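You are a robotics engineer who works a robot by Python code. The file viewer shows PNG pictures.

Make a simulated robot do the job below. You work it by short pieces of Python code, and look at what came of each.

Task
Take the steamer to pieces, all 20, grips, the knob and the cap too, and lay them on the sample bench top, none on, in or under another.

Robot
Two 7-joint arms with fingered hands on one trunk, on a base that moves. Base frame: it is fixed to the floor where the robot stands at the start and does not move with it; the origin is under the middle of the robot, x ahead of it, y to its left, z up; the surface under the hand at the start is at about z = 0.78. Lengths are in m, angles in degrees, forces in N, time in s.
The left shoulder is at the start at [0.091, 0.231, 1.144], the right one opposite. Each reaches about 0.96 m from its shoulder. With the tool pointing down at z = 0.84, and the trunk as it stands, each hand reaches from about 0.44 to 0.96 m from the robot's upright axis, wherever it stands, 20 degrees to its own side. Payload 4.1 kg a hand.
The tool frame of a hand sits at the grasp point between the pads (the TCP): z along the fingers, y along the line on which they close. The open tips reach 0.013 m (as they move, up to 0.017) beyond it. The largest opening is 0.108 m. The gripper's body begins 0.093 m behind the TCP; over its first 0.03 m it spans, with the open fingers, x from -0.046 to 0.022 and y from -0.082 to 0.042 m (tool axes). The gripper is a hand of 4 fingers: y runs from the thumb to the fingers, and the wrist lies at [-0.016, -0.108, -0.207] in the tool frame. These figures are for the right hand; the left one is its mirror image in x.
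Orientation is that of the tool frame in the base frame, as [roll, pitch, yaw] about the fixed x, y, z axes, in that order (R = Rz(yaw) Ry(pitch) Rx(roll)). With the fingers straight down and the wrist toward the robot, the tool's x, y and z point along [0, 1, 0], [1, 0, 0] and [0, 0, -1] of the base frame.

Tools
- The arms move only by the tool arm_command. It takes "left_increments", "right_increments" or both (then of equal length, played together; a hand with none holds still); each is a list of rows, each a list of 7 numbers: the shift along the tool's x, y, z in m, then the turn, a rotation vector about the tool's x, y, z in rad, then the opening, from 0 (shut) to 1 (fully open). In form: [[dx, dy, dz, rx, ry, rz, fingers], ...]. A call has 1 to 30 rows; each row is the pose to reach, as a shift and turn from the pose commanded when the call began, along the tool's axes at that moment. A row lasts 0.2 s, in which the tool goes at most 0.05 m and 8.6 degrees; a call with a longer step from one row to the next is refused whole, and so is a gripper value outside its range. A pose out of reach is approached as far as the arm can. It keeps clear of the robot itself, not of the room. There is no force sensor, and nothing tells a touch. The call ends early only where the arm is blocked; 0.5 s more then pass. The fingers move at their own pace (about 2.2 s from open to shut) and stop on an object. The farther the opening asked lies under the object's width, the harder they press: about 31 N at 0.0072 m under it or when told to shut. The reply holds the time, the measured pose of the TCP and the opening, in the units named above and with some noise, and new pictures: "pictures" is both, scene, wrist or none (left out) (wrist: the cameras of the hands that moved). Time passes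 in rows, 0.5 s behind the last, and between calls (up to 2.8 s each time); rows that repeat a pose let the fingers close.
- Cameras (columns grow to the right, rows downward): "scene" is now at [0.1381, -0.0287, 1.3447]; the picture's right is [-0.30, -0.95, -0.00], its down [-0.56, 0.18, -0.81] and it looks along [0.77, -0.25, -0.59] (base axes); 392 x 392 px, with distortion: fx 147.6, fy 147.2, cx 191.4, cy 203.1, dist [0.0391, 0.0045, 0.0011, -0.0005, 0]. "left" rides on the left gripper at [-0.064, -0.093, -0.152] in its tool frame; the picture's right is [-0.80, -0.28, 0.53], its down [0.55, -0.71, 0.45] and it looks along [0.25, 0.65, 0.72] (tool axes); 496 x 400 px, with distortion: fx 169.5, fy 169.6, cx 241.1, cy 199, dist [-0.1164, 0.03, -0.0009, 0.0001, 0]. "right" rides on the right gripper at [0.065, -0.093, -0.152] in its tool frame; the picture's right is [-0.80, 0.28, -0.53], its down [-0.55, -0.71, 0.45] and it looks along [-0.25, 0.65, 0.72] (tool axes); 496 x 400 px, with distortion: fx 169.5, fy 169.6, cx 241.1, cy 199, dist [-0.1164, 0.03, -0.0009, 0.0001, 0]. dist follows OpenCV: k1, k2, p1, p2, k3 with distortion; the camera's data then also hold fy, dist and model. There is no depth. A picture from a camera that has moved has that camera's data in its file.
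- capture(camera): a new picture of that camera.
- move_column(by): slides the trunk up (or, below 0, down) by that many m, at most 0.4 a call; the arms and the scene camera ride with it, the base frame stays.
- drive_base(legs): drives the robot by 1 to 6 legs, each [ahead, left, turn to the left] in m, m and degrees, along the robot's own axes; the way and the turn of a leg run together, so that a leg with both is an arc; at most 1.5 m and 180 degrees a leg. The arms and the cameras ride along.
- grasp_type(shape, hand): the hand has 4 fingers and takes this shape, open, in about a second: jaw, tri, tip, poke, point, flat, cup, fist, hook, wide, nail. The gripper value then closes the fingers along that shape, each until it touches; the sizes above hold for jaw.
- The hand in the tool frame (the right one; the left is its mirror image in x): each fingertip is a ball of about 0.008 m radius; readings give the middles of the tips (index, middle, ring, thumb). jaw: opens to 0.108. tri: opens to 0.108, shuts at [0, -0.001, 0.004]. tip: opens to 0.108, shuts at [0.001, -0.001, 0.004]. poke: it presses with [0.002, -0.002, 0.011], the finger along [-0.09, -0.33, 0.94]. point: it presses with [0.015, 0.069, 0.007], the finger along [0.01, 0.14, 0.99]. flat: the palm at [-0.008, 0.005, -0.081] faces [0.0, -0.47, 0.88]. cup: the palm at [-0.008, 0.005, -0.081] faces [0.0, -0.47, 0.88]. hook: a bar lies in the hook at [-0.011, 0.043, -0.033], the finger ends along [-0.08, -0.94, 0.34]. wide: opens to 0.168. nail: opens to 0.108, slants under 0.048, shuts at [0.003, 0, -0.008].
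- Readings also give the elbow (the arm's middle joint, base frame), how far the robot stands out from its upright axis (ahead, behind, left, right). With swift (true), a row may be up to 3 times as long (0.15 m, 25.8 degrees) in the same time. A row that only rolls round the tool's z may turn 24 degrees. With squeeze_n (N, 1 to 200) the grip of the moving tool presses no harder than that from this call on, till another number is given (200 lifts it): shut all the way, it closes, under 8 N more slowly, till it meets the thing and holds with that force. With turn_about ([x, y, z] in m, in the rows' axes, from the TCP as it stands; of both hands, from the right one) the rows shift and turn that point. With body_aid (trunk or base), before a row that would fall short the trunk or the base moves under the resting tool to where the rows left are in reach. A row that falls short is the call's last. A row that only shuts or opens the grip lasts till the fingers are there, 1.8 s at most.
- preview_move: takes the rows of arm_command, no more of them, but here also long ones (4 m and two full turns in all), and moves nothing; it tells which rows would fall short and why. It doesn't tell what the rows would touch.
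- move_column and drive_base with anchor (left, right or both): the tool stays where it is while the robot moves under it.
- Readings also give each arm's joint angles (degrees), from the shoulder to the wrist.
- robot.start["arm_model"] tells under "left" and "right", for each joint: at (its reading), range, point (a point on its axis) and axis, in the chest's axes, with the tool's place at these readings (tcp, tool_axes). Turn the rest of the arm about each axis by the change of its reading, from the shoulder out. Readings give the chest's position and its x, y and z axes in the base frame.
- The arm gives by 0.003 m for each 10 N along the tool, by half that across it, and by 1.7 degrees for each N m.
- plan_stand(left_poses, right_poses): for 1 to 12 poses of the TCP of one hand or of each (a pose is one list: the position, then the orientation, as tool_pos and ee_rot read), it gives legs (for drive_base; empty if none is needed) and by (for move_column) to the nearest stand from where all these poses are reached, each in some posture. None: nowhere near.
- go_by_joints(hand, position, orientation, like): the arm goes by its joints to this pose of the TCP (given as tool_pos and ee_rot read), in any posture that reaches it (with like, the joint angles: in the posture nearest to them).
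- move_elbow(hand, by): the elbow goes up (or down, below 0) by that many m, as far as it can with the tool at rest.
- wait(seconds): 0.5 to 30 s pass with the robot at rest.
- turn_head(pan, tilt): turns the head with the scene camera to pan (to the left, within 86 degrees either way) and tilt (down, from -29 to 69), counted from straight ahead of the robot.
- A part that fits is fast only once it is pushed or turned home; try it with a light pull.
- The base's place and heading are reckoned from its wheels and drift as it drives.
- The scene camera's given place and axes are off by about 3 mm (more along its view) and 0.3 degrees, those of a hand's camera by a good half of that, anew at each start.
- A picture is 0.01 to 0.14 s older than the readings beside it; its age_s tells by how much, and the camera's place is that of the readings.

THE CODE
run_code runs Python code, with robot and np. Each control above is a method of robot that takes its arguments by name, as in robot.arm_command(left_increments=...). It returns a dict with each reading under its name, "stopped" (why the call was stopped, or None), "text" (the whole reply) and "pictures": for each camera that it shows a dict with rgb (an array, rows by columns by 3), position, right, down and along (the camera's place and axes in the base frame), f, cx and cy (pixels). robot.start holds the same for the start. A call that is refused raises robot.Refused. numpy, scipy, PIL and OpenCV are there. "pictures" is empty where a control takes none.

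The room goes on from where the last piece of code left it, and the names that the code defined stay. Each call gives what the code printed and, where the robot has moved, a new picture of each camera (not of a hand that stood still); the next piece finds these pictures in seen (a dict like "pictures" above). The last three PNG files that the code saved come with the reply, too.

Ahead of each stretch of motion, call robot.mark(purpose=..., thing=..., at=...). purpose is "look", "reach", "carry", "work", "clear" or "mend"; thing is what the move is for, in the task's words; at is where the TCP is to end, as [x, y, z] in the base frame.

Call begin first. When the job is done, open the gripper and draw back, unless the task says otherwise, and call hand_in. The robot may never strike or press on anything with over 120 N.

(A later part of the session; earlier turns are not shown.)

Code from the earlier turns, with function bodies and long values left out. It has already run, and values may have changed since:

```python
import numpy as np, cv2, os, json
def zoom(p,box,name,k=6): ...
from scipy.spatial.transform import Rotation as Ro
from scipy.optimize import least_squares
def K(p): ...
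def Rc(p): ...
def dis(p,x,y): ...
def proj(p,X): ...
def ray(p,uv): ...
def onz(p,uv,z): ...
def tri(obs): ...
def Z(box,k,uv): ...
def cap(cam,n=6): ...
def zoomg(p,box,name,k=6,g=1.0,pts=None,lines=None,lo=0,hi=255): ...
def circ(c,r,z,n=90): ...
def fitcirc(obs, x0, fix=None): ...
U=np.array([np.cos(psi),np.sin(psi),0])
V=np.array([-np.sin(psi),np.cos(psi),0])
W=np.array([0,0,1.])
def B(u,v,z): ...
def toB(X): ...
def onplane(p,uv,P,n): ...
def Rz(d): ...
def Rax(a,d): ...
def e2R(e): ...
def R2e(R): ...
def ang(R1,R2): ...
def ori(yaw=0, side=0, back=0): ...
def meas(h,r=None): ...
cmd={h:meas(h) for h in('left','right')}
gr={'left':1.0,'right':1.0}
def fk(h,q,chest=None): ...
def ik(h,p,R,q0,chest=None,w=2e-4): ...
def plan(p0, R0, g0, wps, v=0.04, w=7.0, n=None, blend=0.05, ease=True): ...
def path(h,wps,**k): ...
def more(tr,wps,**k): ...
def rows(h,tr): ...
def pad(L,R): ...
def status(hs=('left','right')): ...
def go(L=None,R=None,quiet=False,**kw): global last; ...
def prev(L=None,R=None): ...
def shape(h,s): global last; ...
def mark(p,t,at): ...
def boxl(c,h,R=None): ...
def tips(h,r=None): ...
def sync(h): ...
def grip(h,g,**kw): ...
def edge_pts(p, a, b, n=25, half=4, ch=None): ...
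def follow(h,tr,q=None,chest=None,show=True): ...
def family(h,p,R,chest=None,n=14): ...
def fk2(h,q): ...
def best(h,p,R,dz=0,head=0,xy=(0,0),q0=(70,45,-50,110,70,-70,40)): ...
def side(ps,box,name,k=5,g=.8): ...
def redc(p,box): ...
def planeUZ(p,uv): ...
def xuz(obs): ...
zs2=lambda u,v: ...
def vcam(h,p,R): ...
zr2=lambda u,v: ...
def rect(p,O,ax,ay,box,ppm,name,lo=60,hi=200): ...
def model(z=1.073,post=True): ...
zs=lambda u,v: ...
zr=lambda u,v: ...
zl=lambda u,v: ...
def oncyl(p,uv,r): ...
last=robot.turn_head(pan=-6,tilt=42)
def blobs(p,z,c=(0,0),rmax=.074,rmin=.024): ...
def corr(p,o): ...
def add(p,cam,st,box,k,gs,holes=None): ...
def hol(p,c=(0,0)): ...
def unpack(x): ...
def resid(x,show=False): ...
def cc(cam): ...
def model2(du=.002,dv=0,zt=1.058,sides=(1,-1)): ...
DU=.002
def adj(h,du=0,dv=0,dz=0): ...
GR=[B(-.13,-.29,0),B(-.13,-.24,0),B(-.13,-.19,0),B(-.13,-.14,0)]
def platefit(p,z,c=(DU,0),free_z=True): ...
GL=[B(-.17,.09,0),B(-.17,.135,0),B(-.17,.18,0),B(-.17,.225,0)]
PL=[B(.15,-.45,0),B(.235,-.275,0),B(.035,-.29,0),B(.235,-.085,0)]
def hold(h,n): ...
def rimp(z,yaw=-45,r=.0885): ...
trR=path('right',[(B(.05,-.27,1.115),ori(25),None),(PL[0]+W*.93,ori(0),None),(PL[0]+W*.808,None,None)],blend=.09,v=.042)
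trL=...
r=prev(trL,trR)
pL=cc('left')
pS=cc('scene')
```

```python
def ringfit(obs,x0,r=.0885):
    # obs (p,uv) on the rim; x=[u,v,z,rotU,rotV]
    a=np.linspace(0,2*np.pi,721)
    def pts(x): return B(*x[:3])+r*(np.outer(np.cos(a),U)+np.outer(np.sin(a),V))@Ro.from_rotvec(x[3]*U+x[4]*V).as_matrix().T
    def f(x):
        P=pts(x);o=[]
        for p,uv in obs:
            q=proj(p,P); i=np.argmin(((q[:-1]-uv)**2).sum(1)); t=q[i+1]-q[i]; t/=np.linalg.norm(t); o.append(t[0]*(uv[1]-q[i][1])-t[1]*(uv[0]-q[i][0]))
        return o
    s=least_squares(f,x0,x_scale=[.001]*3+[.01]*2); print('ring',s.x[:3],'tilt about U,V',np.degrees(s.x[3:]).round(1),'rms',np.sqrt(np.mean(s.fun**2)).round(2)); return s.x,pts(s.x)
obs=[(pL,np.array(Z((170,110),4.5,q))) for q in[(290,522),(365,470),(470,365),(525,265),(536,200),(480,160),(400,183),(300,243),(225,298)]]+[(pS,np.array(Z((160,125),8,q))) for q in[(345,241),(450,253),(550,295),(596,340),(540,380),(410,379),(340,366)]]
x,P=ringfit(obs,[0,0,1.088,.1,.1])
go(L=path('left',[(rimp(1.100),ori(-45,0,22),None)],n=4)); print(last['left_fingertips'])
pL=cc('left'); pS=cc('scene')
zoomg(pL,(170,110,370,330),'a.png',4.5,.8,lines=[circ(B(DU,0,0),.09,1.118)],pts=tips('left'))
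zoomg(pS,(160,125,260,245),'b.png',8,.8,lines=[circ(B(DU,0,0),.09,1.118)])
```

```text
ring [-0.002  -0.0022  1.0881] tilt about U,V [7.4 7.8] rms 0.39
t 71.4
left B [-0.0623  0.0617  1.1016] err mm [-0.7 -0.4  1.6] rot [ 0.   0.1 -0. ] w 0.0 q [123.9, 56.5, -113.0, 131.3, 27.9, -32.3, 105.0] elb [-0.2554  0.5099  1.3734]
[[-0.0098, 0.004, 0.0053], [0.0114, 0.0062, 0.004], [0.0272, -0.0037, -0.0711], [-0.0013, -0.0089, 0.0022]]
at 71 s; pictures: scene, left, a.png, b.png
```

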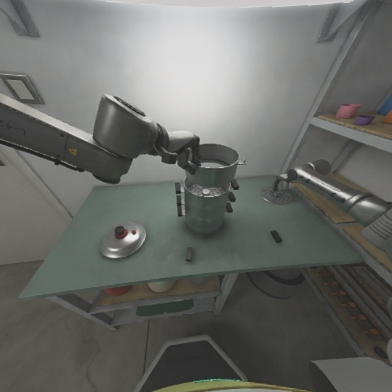

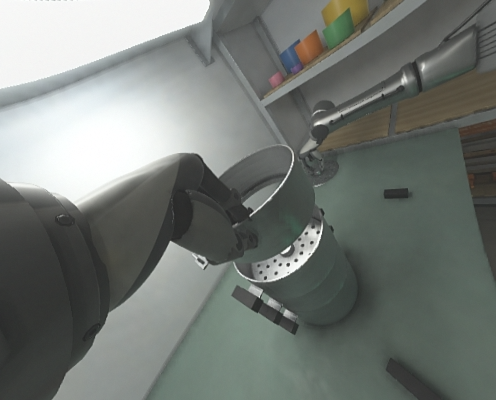

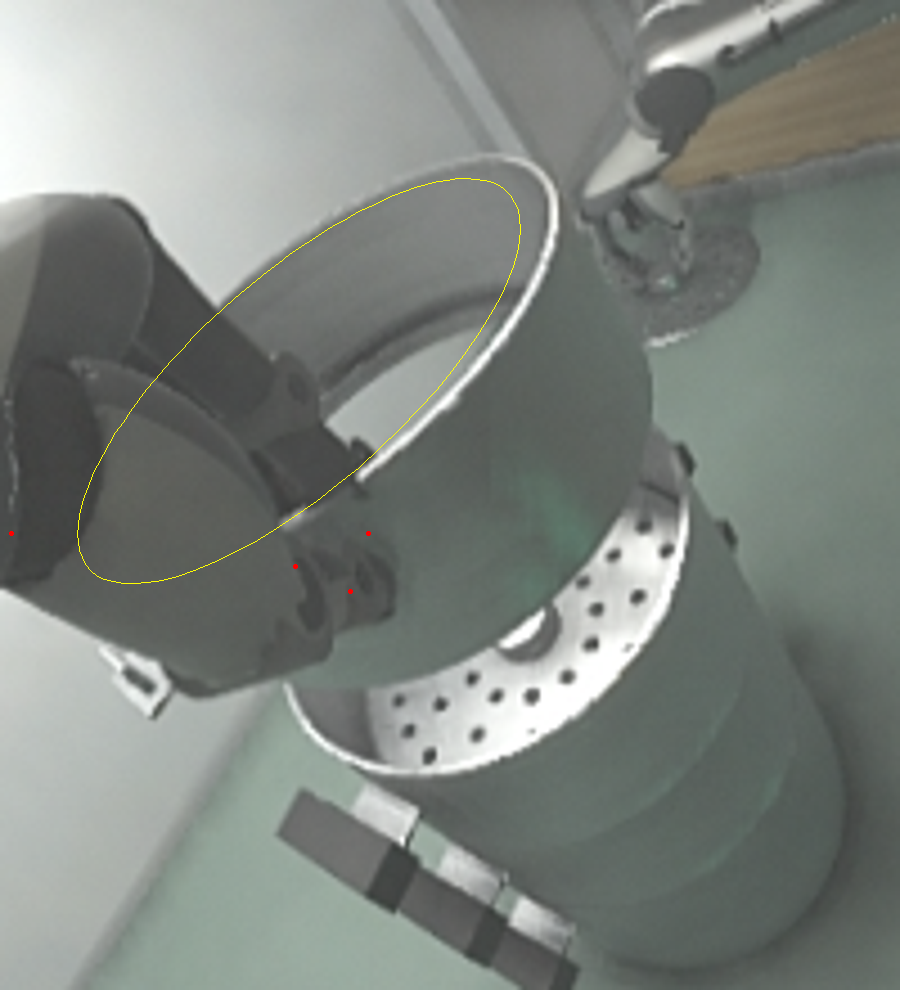

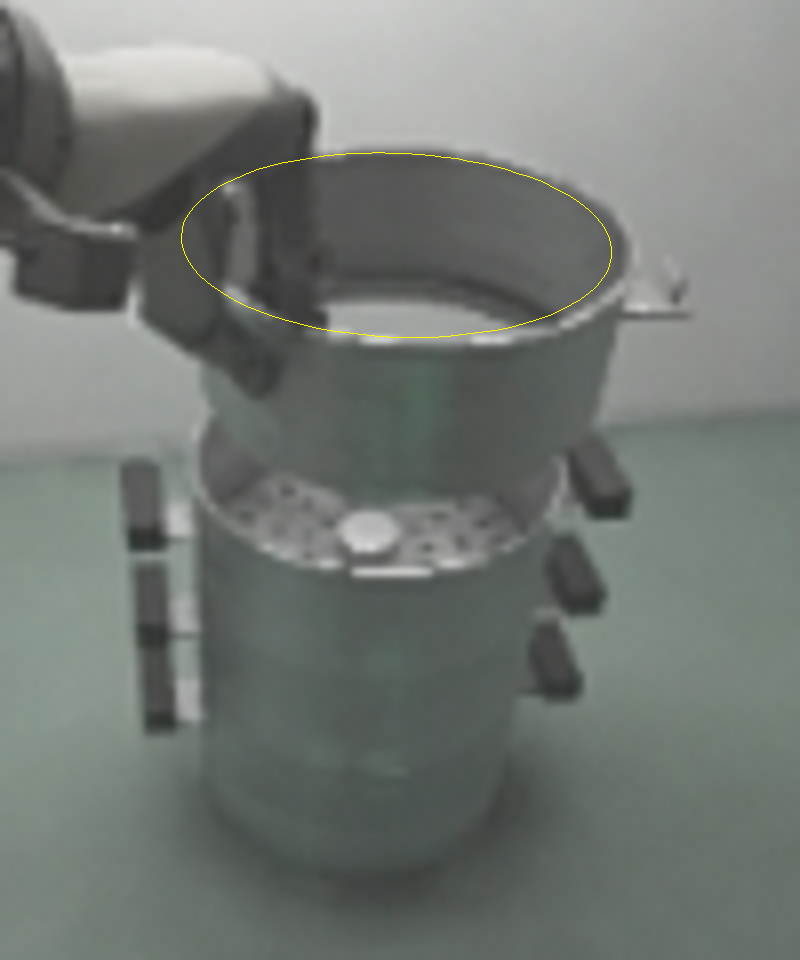

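```python
PITCH=.0642
RG=[B(.13,.525,0),B(.13,.325,0),B(.13,.125,0)]
mark('clear','the top plate',PL[0]+W*.86)
go(R=path('right',[(PL[0]+W*.799,None,.48)],n=2),quiet=True)
mark('carry','the top tier',RG[0]+W*.835)
trL=path('left',[(B(-.03,.30,1.105),ori(-25,0,22),None),(RG[0]+W*.97,ori(0,0,22),None),(RG[0]+W*.85,None,None)],blend=.1,v=.04)
trR=path('right',[(PL[0]+W*.87,None,.55),(B(.02,-.17,1.06),None,.68),(B(DU,-.1144,1.055),None,.68),(B(DU,-.1144,1.085-PITCH),None,None)],blend=.04,v=.04,n=len(trL))
print(len(trL),len(trR)); r=prev(trL,trR)
if 'every row is in reach' in r['text']:
    go(trL,trR); print(last['left_fingertips'])
    pL,pR=cc('left'),cc('right')
    zoomg(pL,(170,110,370,330),'a.png',4.5,.8,lines=[circ(B(.22,.517,0),.09,.868),circ(B(.22,.517,0),.09,.7815)],pts=tips('left'))
    zoomg(pR,(30,110,300,340),'b.png',4,.8,lines=model2(zt=1.058-PITCH),pts=tips('right')); platefit(pR,1.012-PITCH)
```

```text
19 19
every row is in reach
left fingertips at the last pose, as now bent (base frame): [[0.807, 0.252, 0.847], [0.814, 0.269, 0.849], [0.782, 0.297, 0.914], [0.798, 0.264, 0.845]]
right fingertips at the last pose, as now bent (base frame): [[0.563, -0.327, 1.017], [0.559, -0.345, 1.017], [0.517, -0.353, 1.085], [0.497, -0.323, 1.018]]
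t 77.6
left B [0.1307 0.526  0.8506] err mm [0.7 1.  0.6] rot [-0.1  0.1 -0. ] w 0.0 q [73.5, 77.4, -106.7, 96.5, -5.6, -27.1, 118.0] elb [-0.3143  0.6784  1.168 ]
right B [-0.     -0.1138  1.0229] err mm [-2.   0.6  2.1] rot [-0.1  0.1  0.1] w 0.0729 q [62.9, 66.7, -45.0, 128.8, 60.4, -90.6, 69.7] elb [-0.2818 -0.4085  1.1185]
[[-0.009, 0.0042, 0.0037], [0.0114, 0.0062, 0.004], [0.0272, -0.0037, -0.0711], [-0.0013, -0.0089, 0.0022]]
n 40 centre [0.0022 0.0007 0.9482] rot deg [ 0.2 -0.2  0.2] rms 0.09
at 78 s; pictures: scene, right, left, a.png, b.png
```

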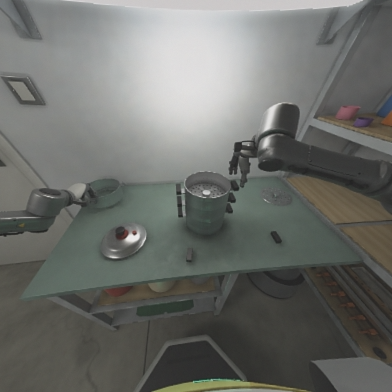

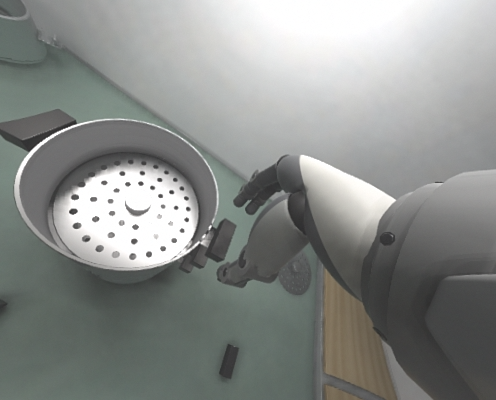

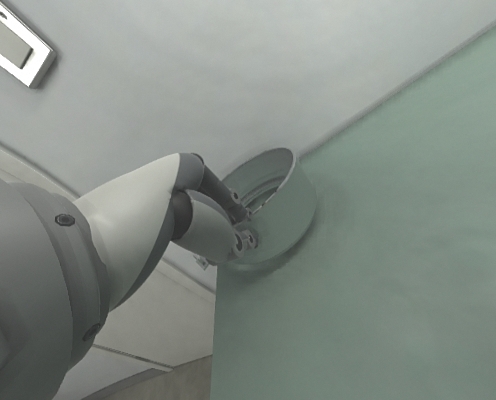

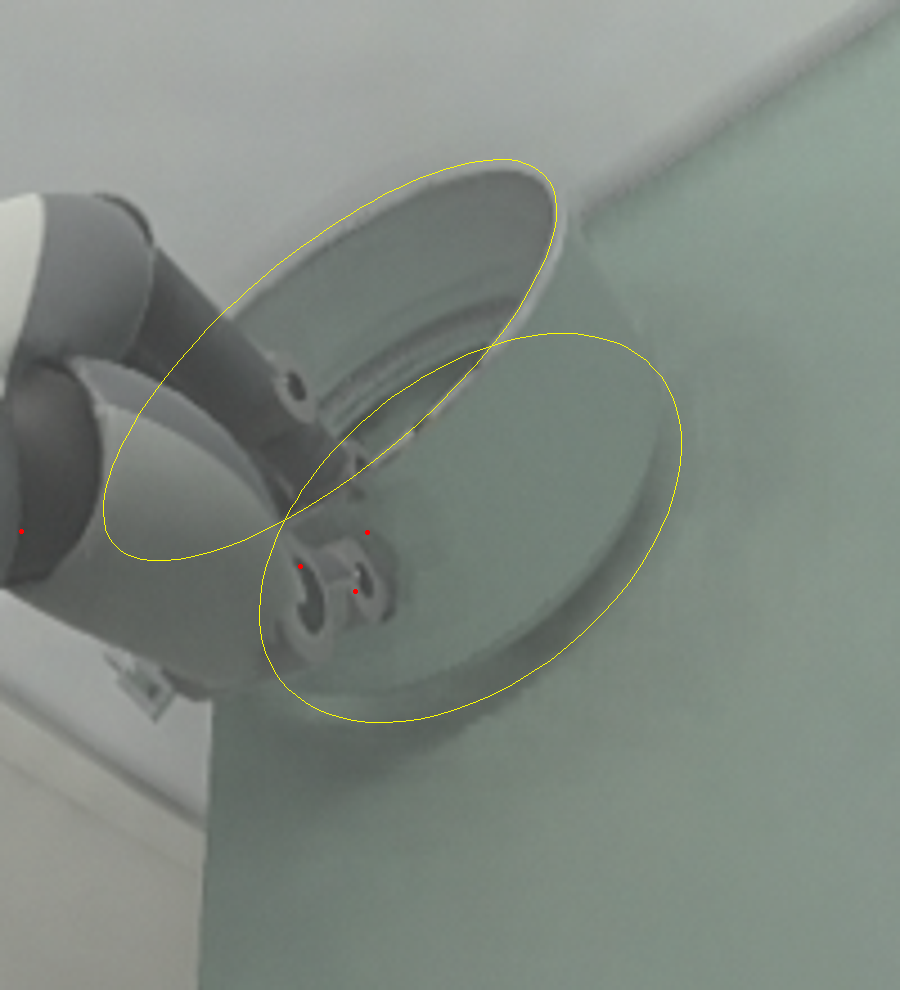

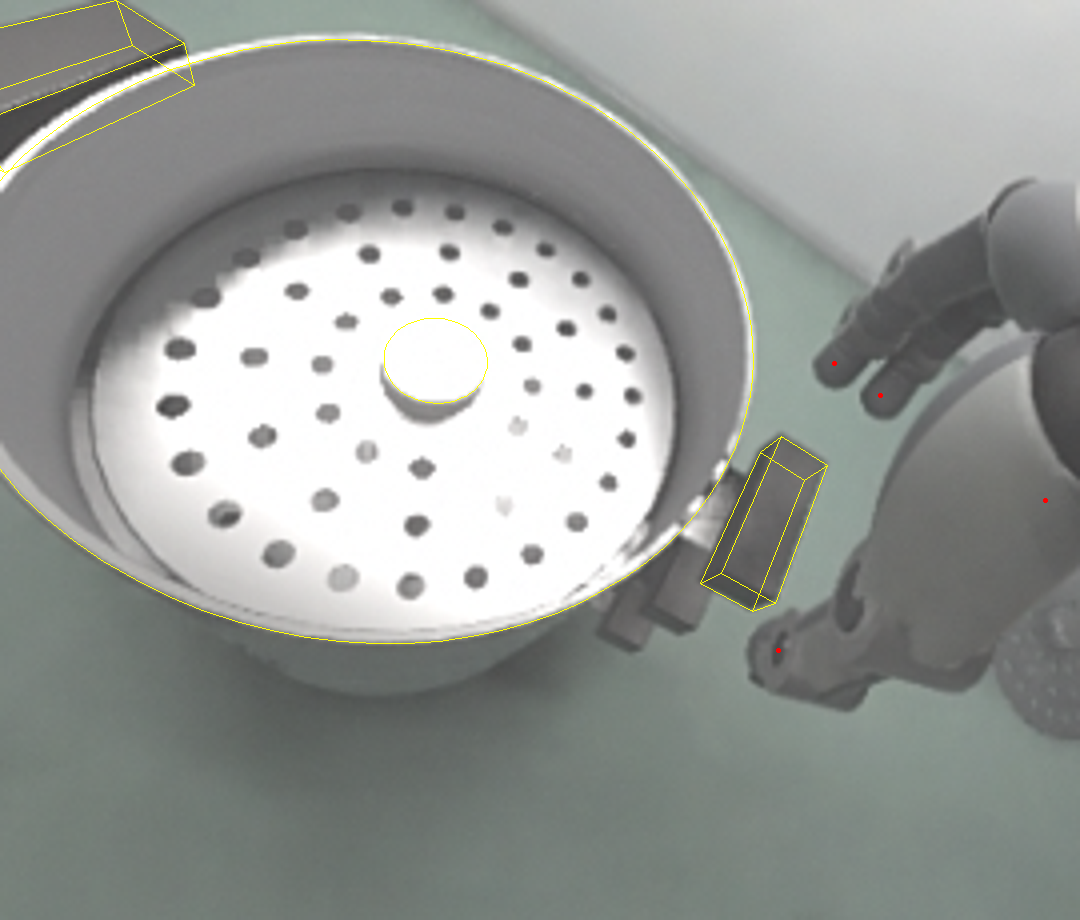

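```python
go(L=path('left',[(RG[0]+W*.833,None,None)],n=3))
```

```text
t 78.7
left B [0.1292 0.5249 0.8385] err mm [-0.8 -0.1  5.5] rot [-0.3 -0.1  0. ] w 0.0 q [70.9, 76.6, -104.9, 95.5, -7.7, -27.4, 119.2] elb [-0.3145  0.6809  1.1537]
at 79 s; pictures: scene, left
```

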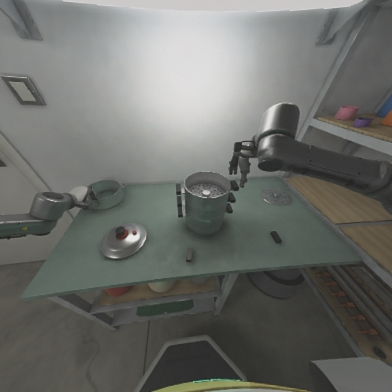

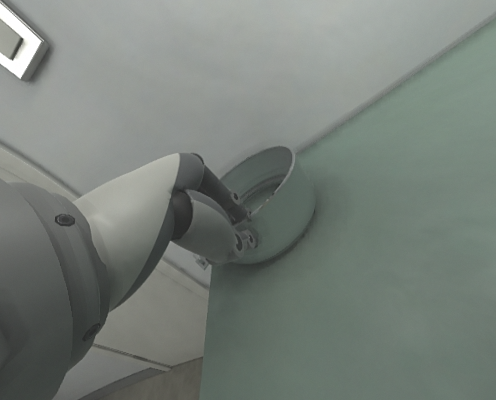

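```python
def ok(L=None,R=None):
    L,R=pad(L,R); a={}
    sub=lambda tr: tr if len(tr)<=30 else [tr[i] for i in np.round(np.linspace(0,len(tr)-1,30)).astype(int)]
    if L:a['left_increments']=rows('left',sub(L))
    if R:a['right_increments']=rows('right',sub(R))
    r=robot.preview_move(**a)
    if 'every row is in reach' not in r['text']: print(r['text']); raise RuntimeError('not in reach')
def gop(L=None,R=None,**k): ok(L,R); return go(L,R,**k)
NAMES=['top','second','third','pot']
def stepA(k):
    dz=-k*PITCH
    mark('clear','the %s tier'%NAMES[k-1],RG[k-1]+W*.91)
    go(L=path('left',[(RG[k-1]+W*.838,None,.3)],n=2),quiet=True)
    mark('reach','the %s right grip, holding the plate down'%NAMES[k],B(DU,-.1144,1.056+dz))
    vm=toB(RG[k-1])[1]
    trL=path('left',[(RG[k-1]+W*.92,ori(0,0,20),.33),(B(.03,max(.13,vm*.4),1.125+dz),ori(-40,0,5),.45),(B(DU-.001,0,1.125+dz),ori(-60),.48),(B(DU-.001,0,1.035+dz),None,None)],blend=.035,v=.042)
    trL=more(trL,[(B(DU-.001,0,1.0155+dz),None,None)],n=3)
    trR=hold('right',len(trL)-4)+path('right',[(B(DU,-.1144,1.056+dz),ori(0),.62)],n=4)
    gop(trL,trR)
def pullR(k):
    dz=-k*PITCH
    grip('right',0,squeeze_n=30); print(last['right_fingertips'])
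    mark('work','pull the %s right grip off'%NAMES[k],B(DU,-.1144,1.09+dz))
    go(R=path('right',[(B(DU,-.1144,1.092+dz),None,None)],v=.008)); status(['left'])
    zoomg(cc('right'),(130,150,290,310),'a.png',6,.7)
stepA(1)
print(toB(tips('left')[0]))
zoomg(cc('right'),(130,150,290,310),'a.png',6,.7,lines=model2(zt=1.058-PITCH),pts=tips('right'))
```

```text
t 86.3
left B [ 0.0006 -0.0013  0.9581] err mm [-0.4 -1.3  6.8] rot [-0.4 -0.1 -0.2] w 0.0509 q [120.8, 30.9, -118.4, 104.8, 83.4, -15.1, 48.7] elb [-0.1868  0.3577  1.3443]
right B [ 0.0009 -0.1137  0.9917] err mm [-1.1  0.7 -0.1] rot [-0.  -0.   0.1] w 0.0671 q [60.2, 65.6, -46.7, 128.9, 56.4, -89.1, 70.3] elb [-0.2813 -0.4077  1.0991]
[ 0.0095 -0.0341  0.9531]
at 86 s; pictures: scene, right, left, a.png
```

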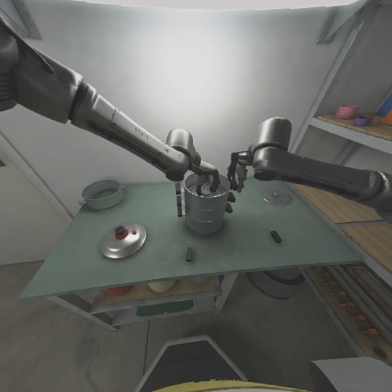

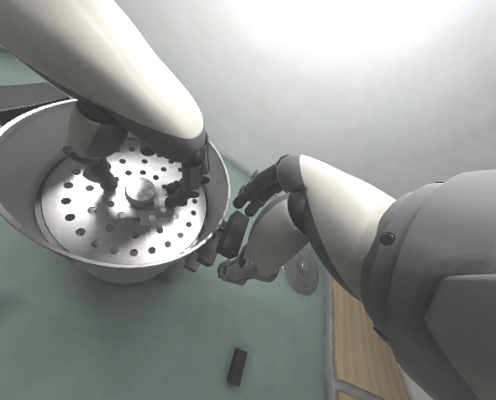

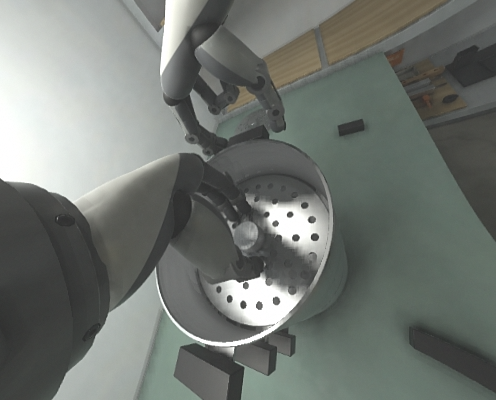

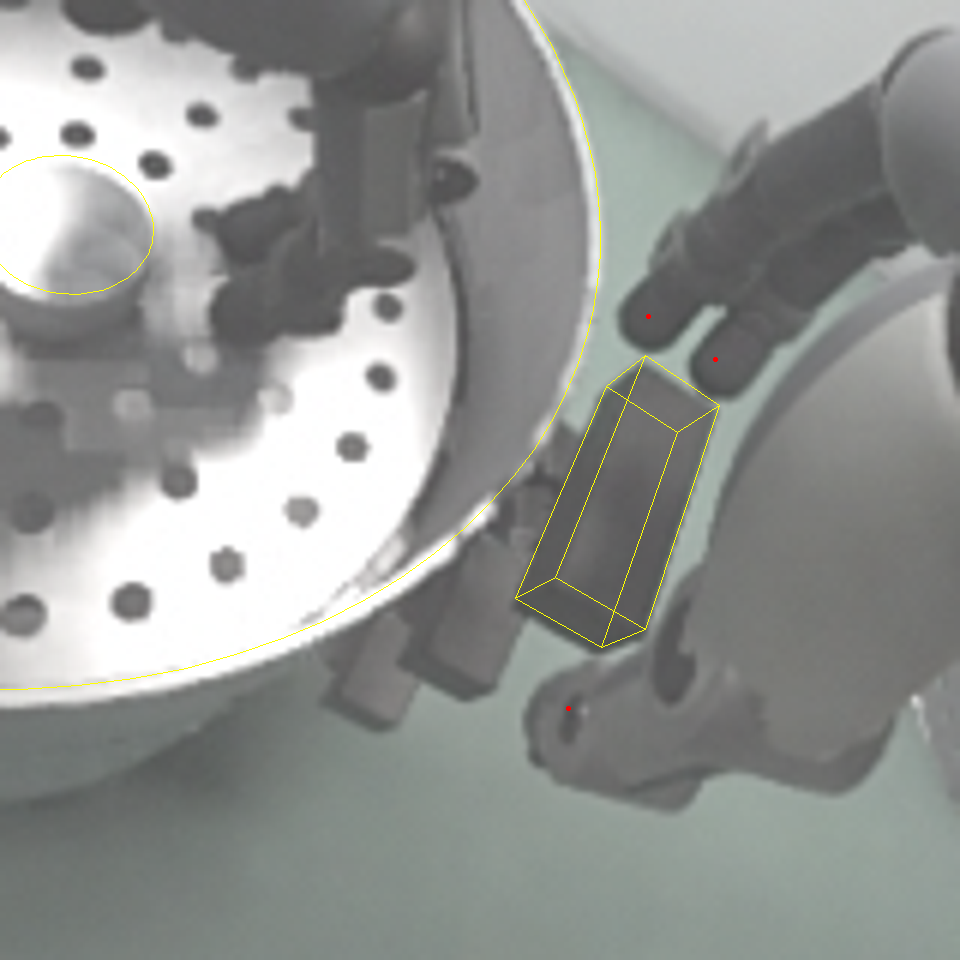

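```python
pullR(1)
```

```text
t 87.6
right B [ 0.0012 -0.1139  0.9913] err mm [-0.8  0.5 -0.5] rot [-0.  -0.   0.1] w 0.0478 q [60.2, 65.6, -46.7, 128.9, 56.4, -89.1, 70.3] elb [-0.2813 -0.4077  1.0991]
[[0.0086, 0.0316, 0.0044], [-0.0086, 0.0323, 0.0043], [-0.0267, -0.0086, -0.0622], [-0.0024, -0.0303, 0.0028]]
t 89.5
right B [ 0.0012 -0.1141  1.0288] err mm [-0.8  0.3  1. ] rot [-0.  -0.   0.1] w 0.0414 q [63.9, 66.3, -44.4, 128.0, 61.3, -91.5, 69.3] elb [-0.2775 -0.4037  1.1181]
left B [ 0.0006 -0.0015  0.9579] err mm [-0.4 -1.5  6.6] rot [-0.3 -0.1 -0.1] w 0.0521 q [120.8, 30.9, -118.4, 104.7, 83.9, -15.1, 48.5] elb [-0.1916  0.3574  1.3452]
at 90 s; pictures: scene, right, a.png
```

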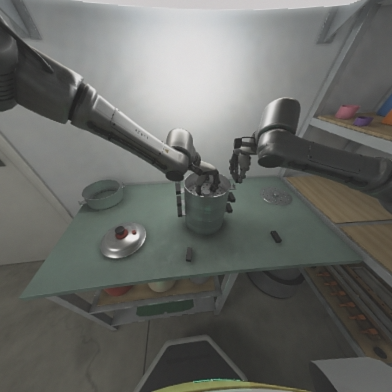

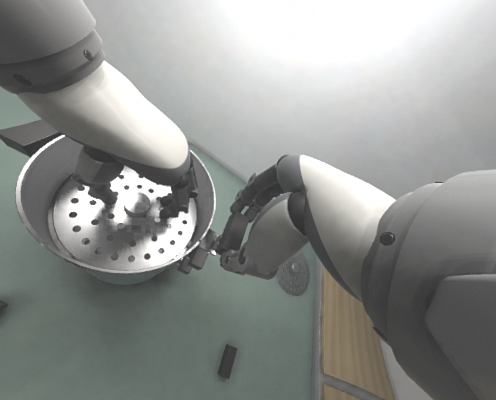

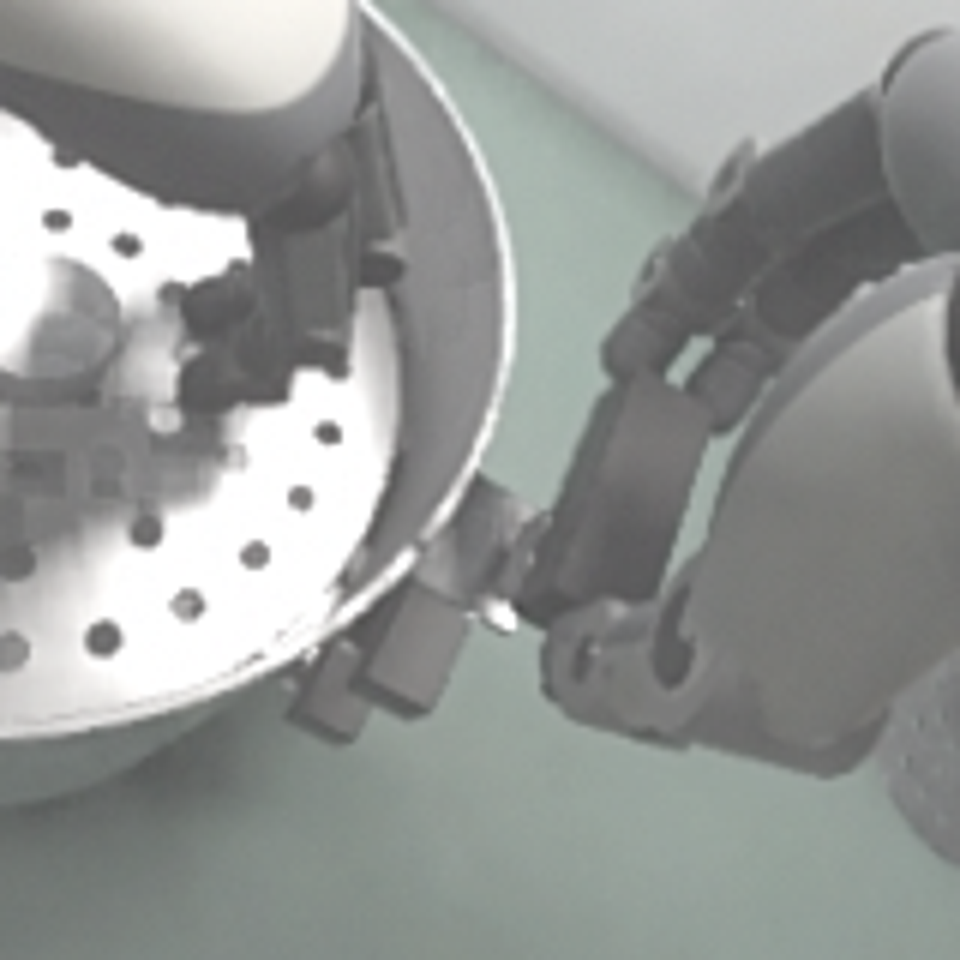

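```python
def stepB(k):
    dz=-k*PITCH
    mark('carry','the %s right grip'%NAMES[k],GR[k]+W*.795)
    u,v,_=toB(GR[k])
    trR=path('right',[(B(-.08,(v-.1144)/2-.02,1.08+dz),None,None),(GR[k]+W*min(.88,1.04+dz),None,None),(GR[k]+W*.804,None,None)],blend=.06,v=.04)
    trR=more(trR,[(GR[k]+W*.7935,None,None)],n=2)
    trL=path('left',[(B(DU,0,1.11+dz),None,.55),(B(DU,.114,1.125+dz),ori(0),.68),(B(DU,.114,1.085+dz),None,None)],blend=.035,v=.035)
    gop(trL,trR)
stepB(1)
last=robot.move_elbow(hand='left',by=-.2); status(['left'])
pL=cc('left'); zoomg(pL,(200,130,400,330),'a.png',5,.8,lines=model2(zt=1.058-PITCH,sides=(1,)),pts=tips('left')); platefit(pL,1.012-PITCH)
zoomg(cc('right'),(190,180,320,300),'b.png',6,.8)
```

```text
t 93.7
left B [0.0021 0.1159 1.0223] err mm [0.1 1.9 1.5] rot [ 0.1 -0.2  0.1] w 0.0727 q [135.0, 36.7, -126.4, 118.7, 74.6, -44.2, 113.9] elb [-0.2532  0.3762  1.4249]
right B [-0.1323 -0.2396  0.7968] err mm [-2.3  0.4  3.3] rot [ 0.1 -0.2  0.1] w 0.0412 q [1.5, 65.4, -21.3, 138.5, 29.5, -73.2, 54.6] elb [-0.5102 -0.4569  0.9524]
left B [0.0042 0.1138 1.0215] err mm [ 2.2 -0.2  0.7] rot [ 0.1 -0.2  0.1] w 0.0727 q [96.9, 42.9, -79.0, 118.2, 63.8, -86.6, 98.3] elb [-0.1669  0.4685  1.23  ]
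n 43 centre [ 0.0001 -0.0011  0.9463] rot deg [ 0.5 -0.2  0.2] rms 0.15
at 95 s; pictures: scene, right, left, a.png, b.png
```

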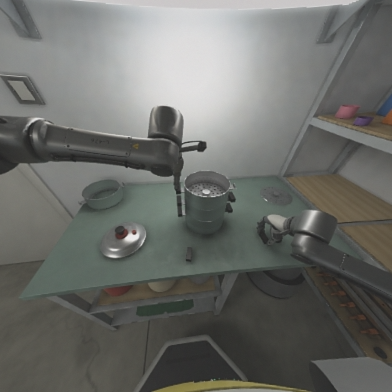

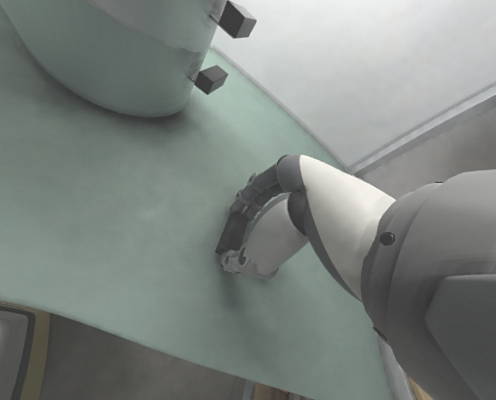

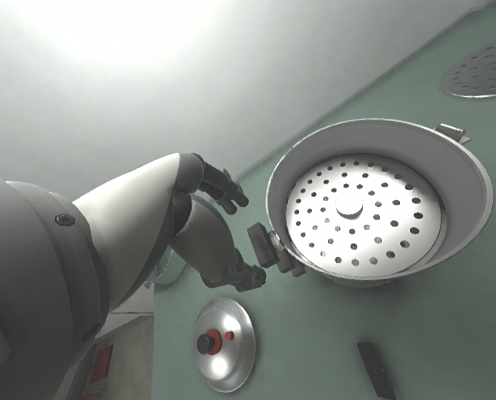

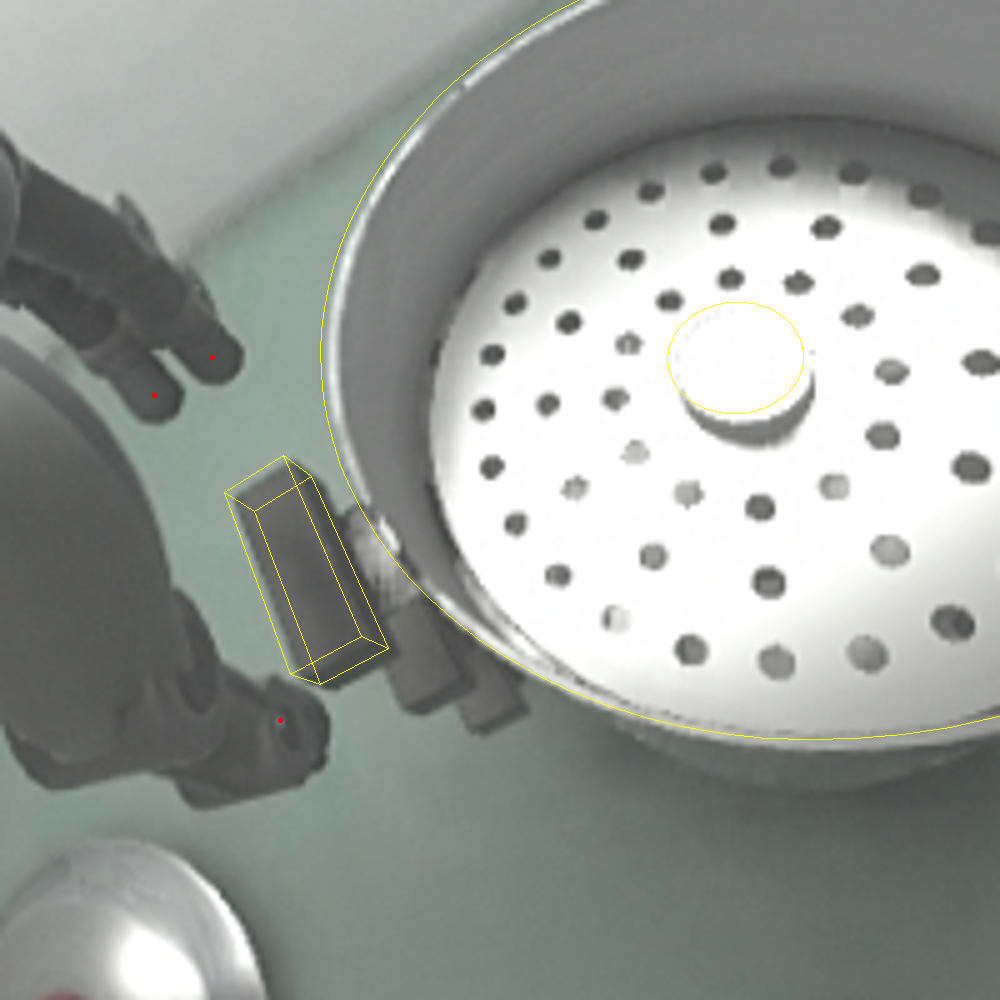

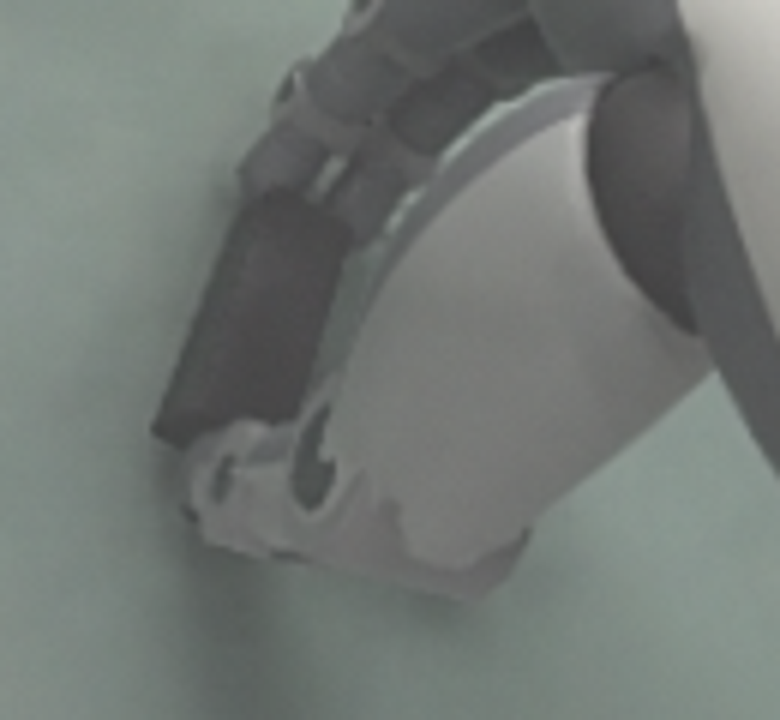

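```python
adj('right',du=-.0012)
def stepC(k,zpost=None):
    dz=-k*PITCH; zp=1.0255+dz if zpost is None else zpost
    mark('clear','the %s right grip'%NAMES[k],GR[k]+W*.86)
    go(R=path('right',[(GR[k]+W*.796,None,.62)],n=2),quiet=True)
    mark('reach','the %s left grip and the post of the plate'%NAMES[k],B(DU,.1144,1.056+dz))
    v=toB(GR[k])[1]
    trR=path('right',[(GR[k]+W*min(.89,1.05+dz),None,.6),(B(-.10,v*.75,1.12+dz),ori(30),.55),(B(DU,0,1.125+dz),ori(60),.48),(B(DU,0,zp),None,None)],blend=.04,v=.04)
    trL=hold('left',len(trR)-4)+path('left',[(B(0,.1138,1.0555+dz),None,.62)],n=4)
    gop(trL,trR)
def both(gl,gr_,**k): return go([(cmd['left'][0],cmd['left'][1],gl)],[(cmd['right'][0],cmd['right'][1],gr_)],**k)
def pullL(k):
    dz=-k*PITCH
    both(0,0,squeeze_n=28); print(last['left_fingertips'],last['right_fingertips'])
    mark('work','pull the %s left grip off'%NAMES[k],B(DU,.1144,1.09+dz))
    trR=path('right',[(cmd['right'][0]-W*.0095,None,None)],n=2)
    trL=hold('left',2)+path('left',[(cmd['left'][0]+W*.036,None,None)],v=.008)
    go(trL,trR)
    zoomg(cc('left'),(205,150,365,310),'a.png',6,.7)
stepC(1); pullL(1)
```

```text
t 100.7
left B [0.0001 0.113  0.9933] err mm [ 0.1 -0.8  2. ] rot [ 0.1 -0.2  0.1] w 0.0667 q [93.8, 41.8, -80.1, 119.6, 59.9, -86.9, 100.4] elb [-0.1615  0.4695  1.2109]
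right B [ 0.0016 -0.0025  0.9626] err mm [-0.4 -2.5  1.3] rot [ 0.  -0.1 -0.1] w 0.0519 q [51.7, 42.9, -27.5, 116.9, 73.3, -87.3, 6.3] elb [-0.2387 -0.3196  0.9878]
t 102.8
left B [0.0002 0.1129 0.9935] err mm [ 0.2 -0.9  2.2] rot [ 0.1 -0.2  0.1] w 0.0424 q [93.8, 41.8, -80.0, 119.6, 59.9, -86.9, 100.4] elb [-0.1615  0.4695  1.2109]
right B [ 0.002  -0.0023  0.9625] err mm [-0.  -2.3  1.2] rot [ 0.  -0.1 -0.1] w 0.022 q [51.7, 42.8, -27.6, 116.9, 73.2, -87.2, 6.3] elb [-0.2379 -0.32    0.9873]
[[-0.0086, 0.0305, 0.0031], [0.01, 0.0313, 0.0039], [0.0263, -0.0067, -0.07], [0.0029, -0.0311, 0.0028]] [[0.0092, 0.0181, 0.0044], [-0.01, 0.0158, 0.0044], [-0.027, -0.0075, -0.0659], [-0.0008, -0.0205, 0.0027]]
t 105.1
left B [-0.0005  0.1124  1.0307] err mm [-0.5 -1.4  3.4] rot [ 0.1 -0.2  0.1] w 0.0413 q [96.5, 42.5, -77.3, 118.4, 64.2, -88.2, 98.1] elb [-0.1641  0.4671  1.2293]
right B [ 0.0018 -0.0016  0.959 ] err mm [-0.2 -1.6  7.2] rot [ 0.1 -0.4 -0.1] w 0.0218 q [51.5, 42.6, -27.8, 116.4, 72.8, -86.7, 5.8] elb [-0.2402 -0.3175  0.9864]
at 105 s; pictures: scene, right, left, a.png
```

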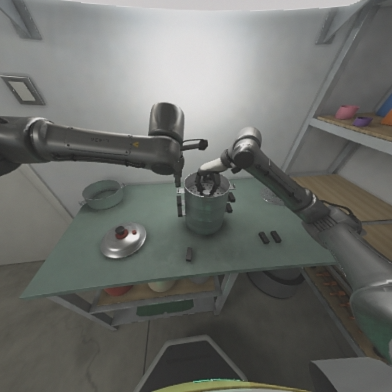

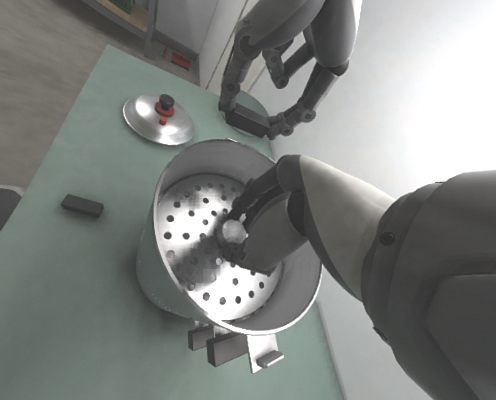

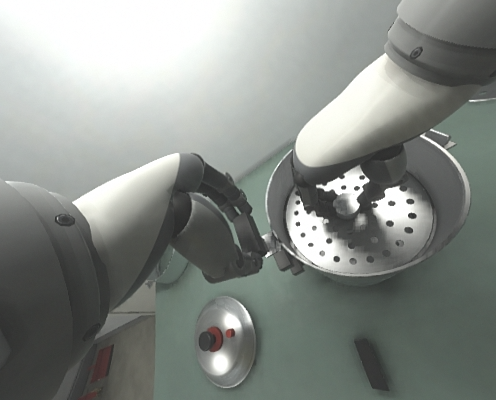

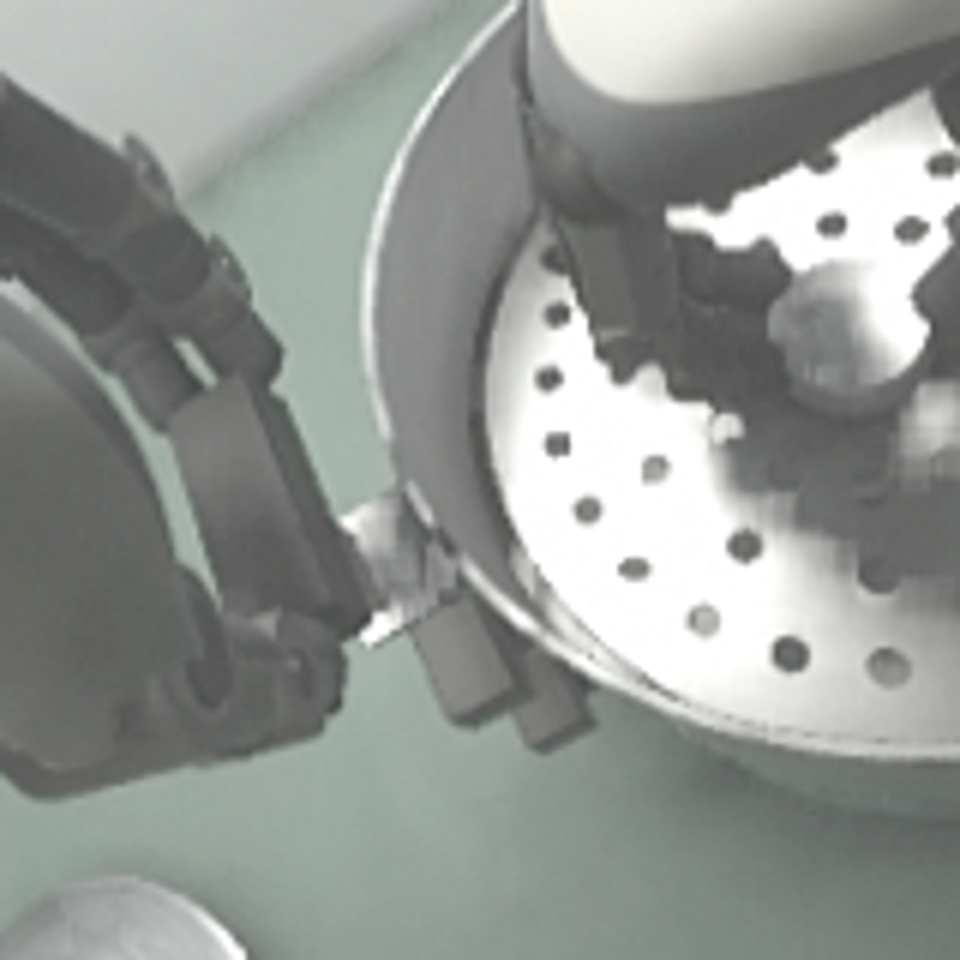

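```python
adj('left',dz=.002,dv=-.001); adj('right',dv=-.001)
GL=[GL[0],B(0,.235,0),B(0,.185,0),B(-.09,.195,0)]
def stepD(k,zup=None):
    dz=-k*PITCH
    mark('carry','the %s plate and the %s left grip'%(NAMES[k],NAMES[k]),GL[k]+W*.795)
    u,v,_=toB(cmd['right'][0])
    trR=path('right',[(B(u,v,1.115+dz if zup is None else zup),None,None)],v=.016)
    trL=path('left',[(GL[k]+W*(1.09+dz),None,None),(GL[k]+W*.804,None,None)],blend=.05,v=.04)
    trL=more(trL,[(GL[k]+W*.7935,None,None)],n=2)
    gop(trL,trR); print(last['right_fingertips'])
def stepE(k):
    dz=-k*PITCH
    mark('clear','the %s left grip'%NAMES[k],GL[k]+W*.86)
    go(L=path('left',[(GL[k]+W*.796,None,.62)],n=2),quiet=True)
    mark('carry','the %s plate'%NAMES[k],PL[k]+W*.797)
    u,v,_=toB(PL[k])
    trR=path('right',[(B(u*.45,-.24,1.115+dz),ori(25),None),(PL[k]+W*.90,ori(0),None),(PL[k]+W*.808,None,None)],blend=.08,v=.04)
    trR=more(trR,[(PL[k]+W*.796,None,None)],n=2)
    trL=path('left',[(GL[k]+W*.87,None,.6),(B(-.04,.17,1.11+dz),ori(-30,0,12),.4),(rimp(1.115+dz),ori(-45,0,20),.3),(rimp(1.052+dz),None,None)],blend=.035,v=.04)
    gop(trL,trR)
stepD(1)
zoomg(cc('scene'),(80,130,280,280),'a.png',5,.8)
```

```text
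t 108.3
left B [-0.0009  0.2385  0.7967] err mm [-0.9  3.5  3.2] rot [ 0.  -0.3  0.1] w 0.0417 q [70.0, 51.8, -90.1, 121.6, 31.6, -74.1, 99.4] elb [-0.2081  0.5709  1.0804]
right B [ 0.0012 -0.0012  1.0499] err mm [-0.8 -0.2 -0.9] rot [-0.   0.  -0.1] w 0.0205 q [61.5, 44.3, -24.2, 114.2, 81.3, -92.9, 9.7] elb [-0.209  -0.3145  1.0422]
[[0.0104, 0.019, 0.0053], [-0.0106, 0.0151, 0.0028], [-0.0271, -0.0044, -0.0711], [-0.0009, -0.0207, 0.0018]]
at 108 s; pictures: scene, right, left, a.png
```

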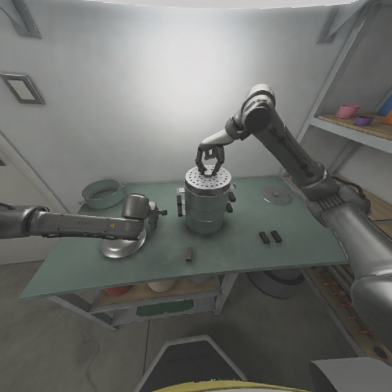

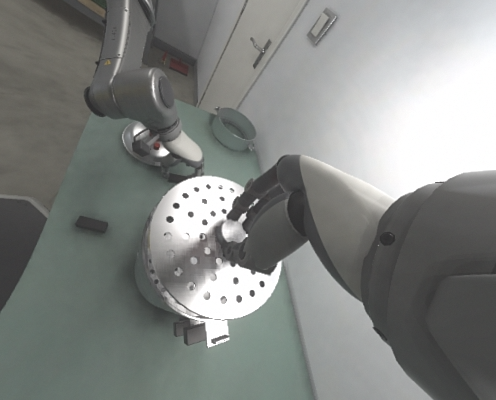

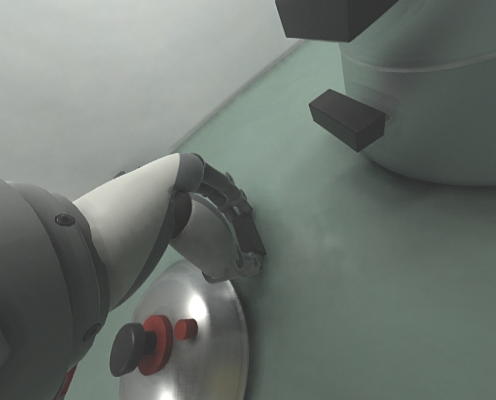

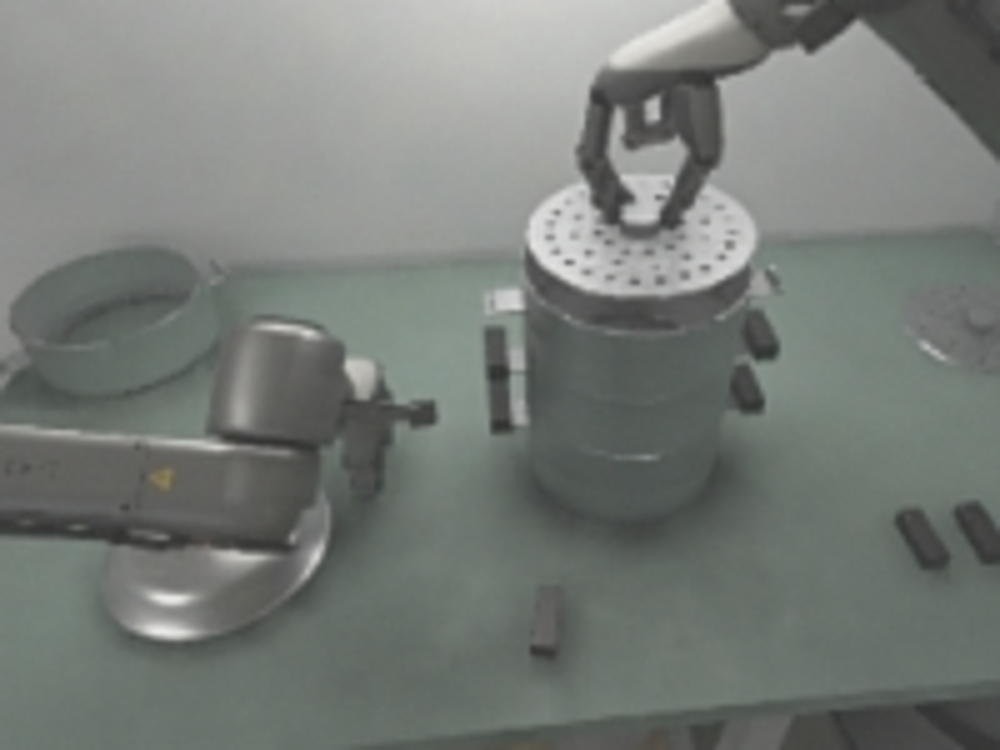

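```python
Llid=cc('left')
adj('left',dv=.0015)
stepE(1); print(last['right_fingertips'])
zoomg(cc('left'),(170,110,370,330),'a.png',4.5,.8,lines=model2(zt=1.058-PITCH,sides=())[:1],pts=tips('left'))
zoomg(cc('right'),(130,130,330,340),'b.png',4.5,.8)
```

```text
t 113.7
left B [-0.0627  0.0619  0.9879] err mm [-1.1 -0.2  0.1] rot [-0.1 -0.1  0. ] w 0.0327 q [79.0, 48.6, -79.2, 133.0, 28.2, -57.6, 75.9] elb [-0.1795  0.5349  1.1363]
right B [ 0.2357 -0.2737  0.7977] err mm [0.7 1.3 1.7] rot [-0.3 -0.1 -0.1] w 0.0198 q [53.8, 37.2, -31.5, 55.6, 43.5, -59.3, 16.7] elb [-0.2167 -0.2826  0.984 ]
[[0.0104, 0.0164, 0.0038], [-0.0111, 0.0137, 0.0029], [-0.0271, -0.0044, -0.0711], [-0.001, -0.0219, 0.0028]]
at 114 s; pictures: scene, right, left, a.png, b.png
```

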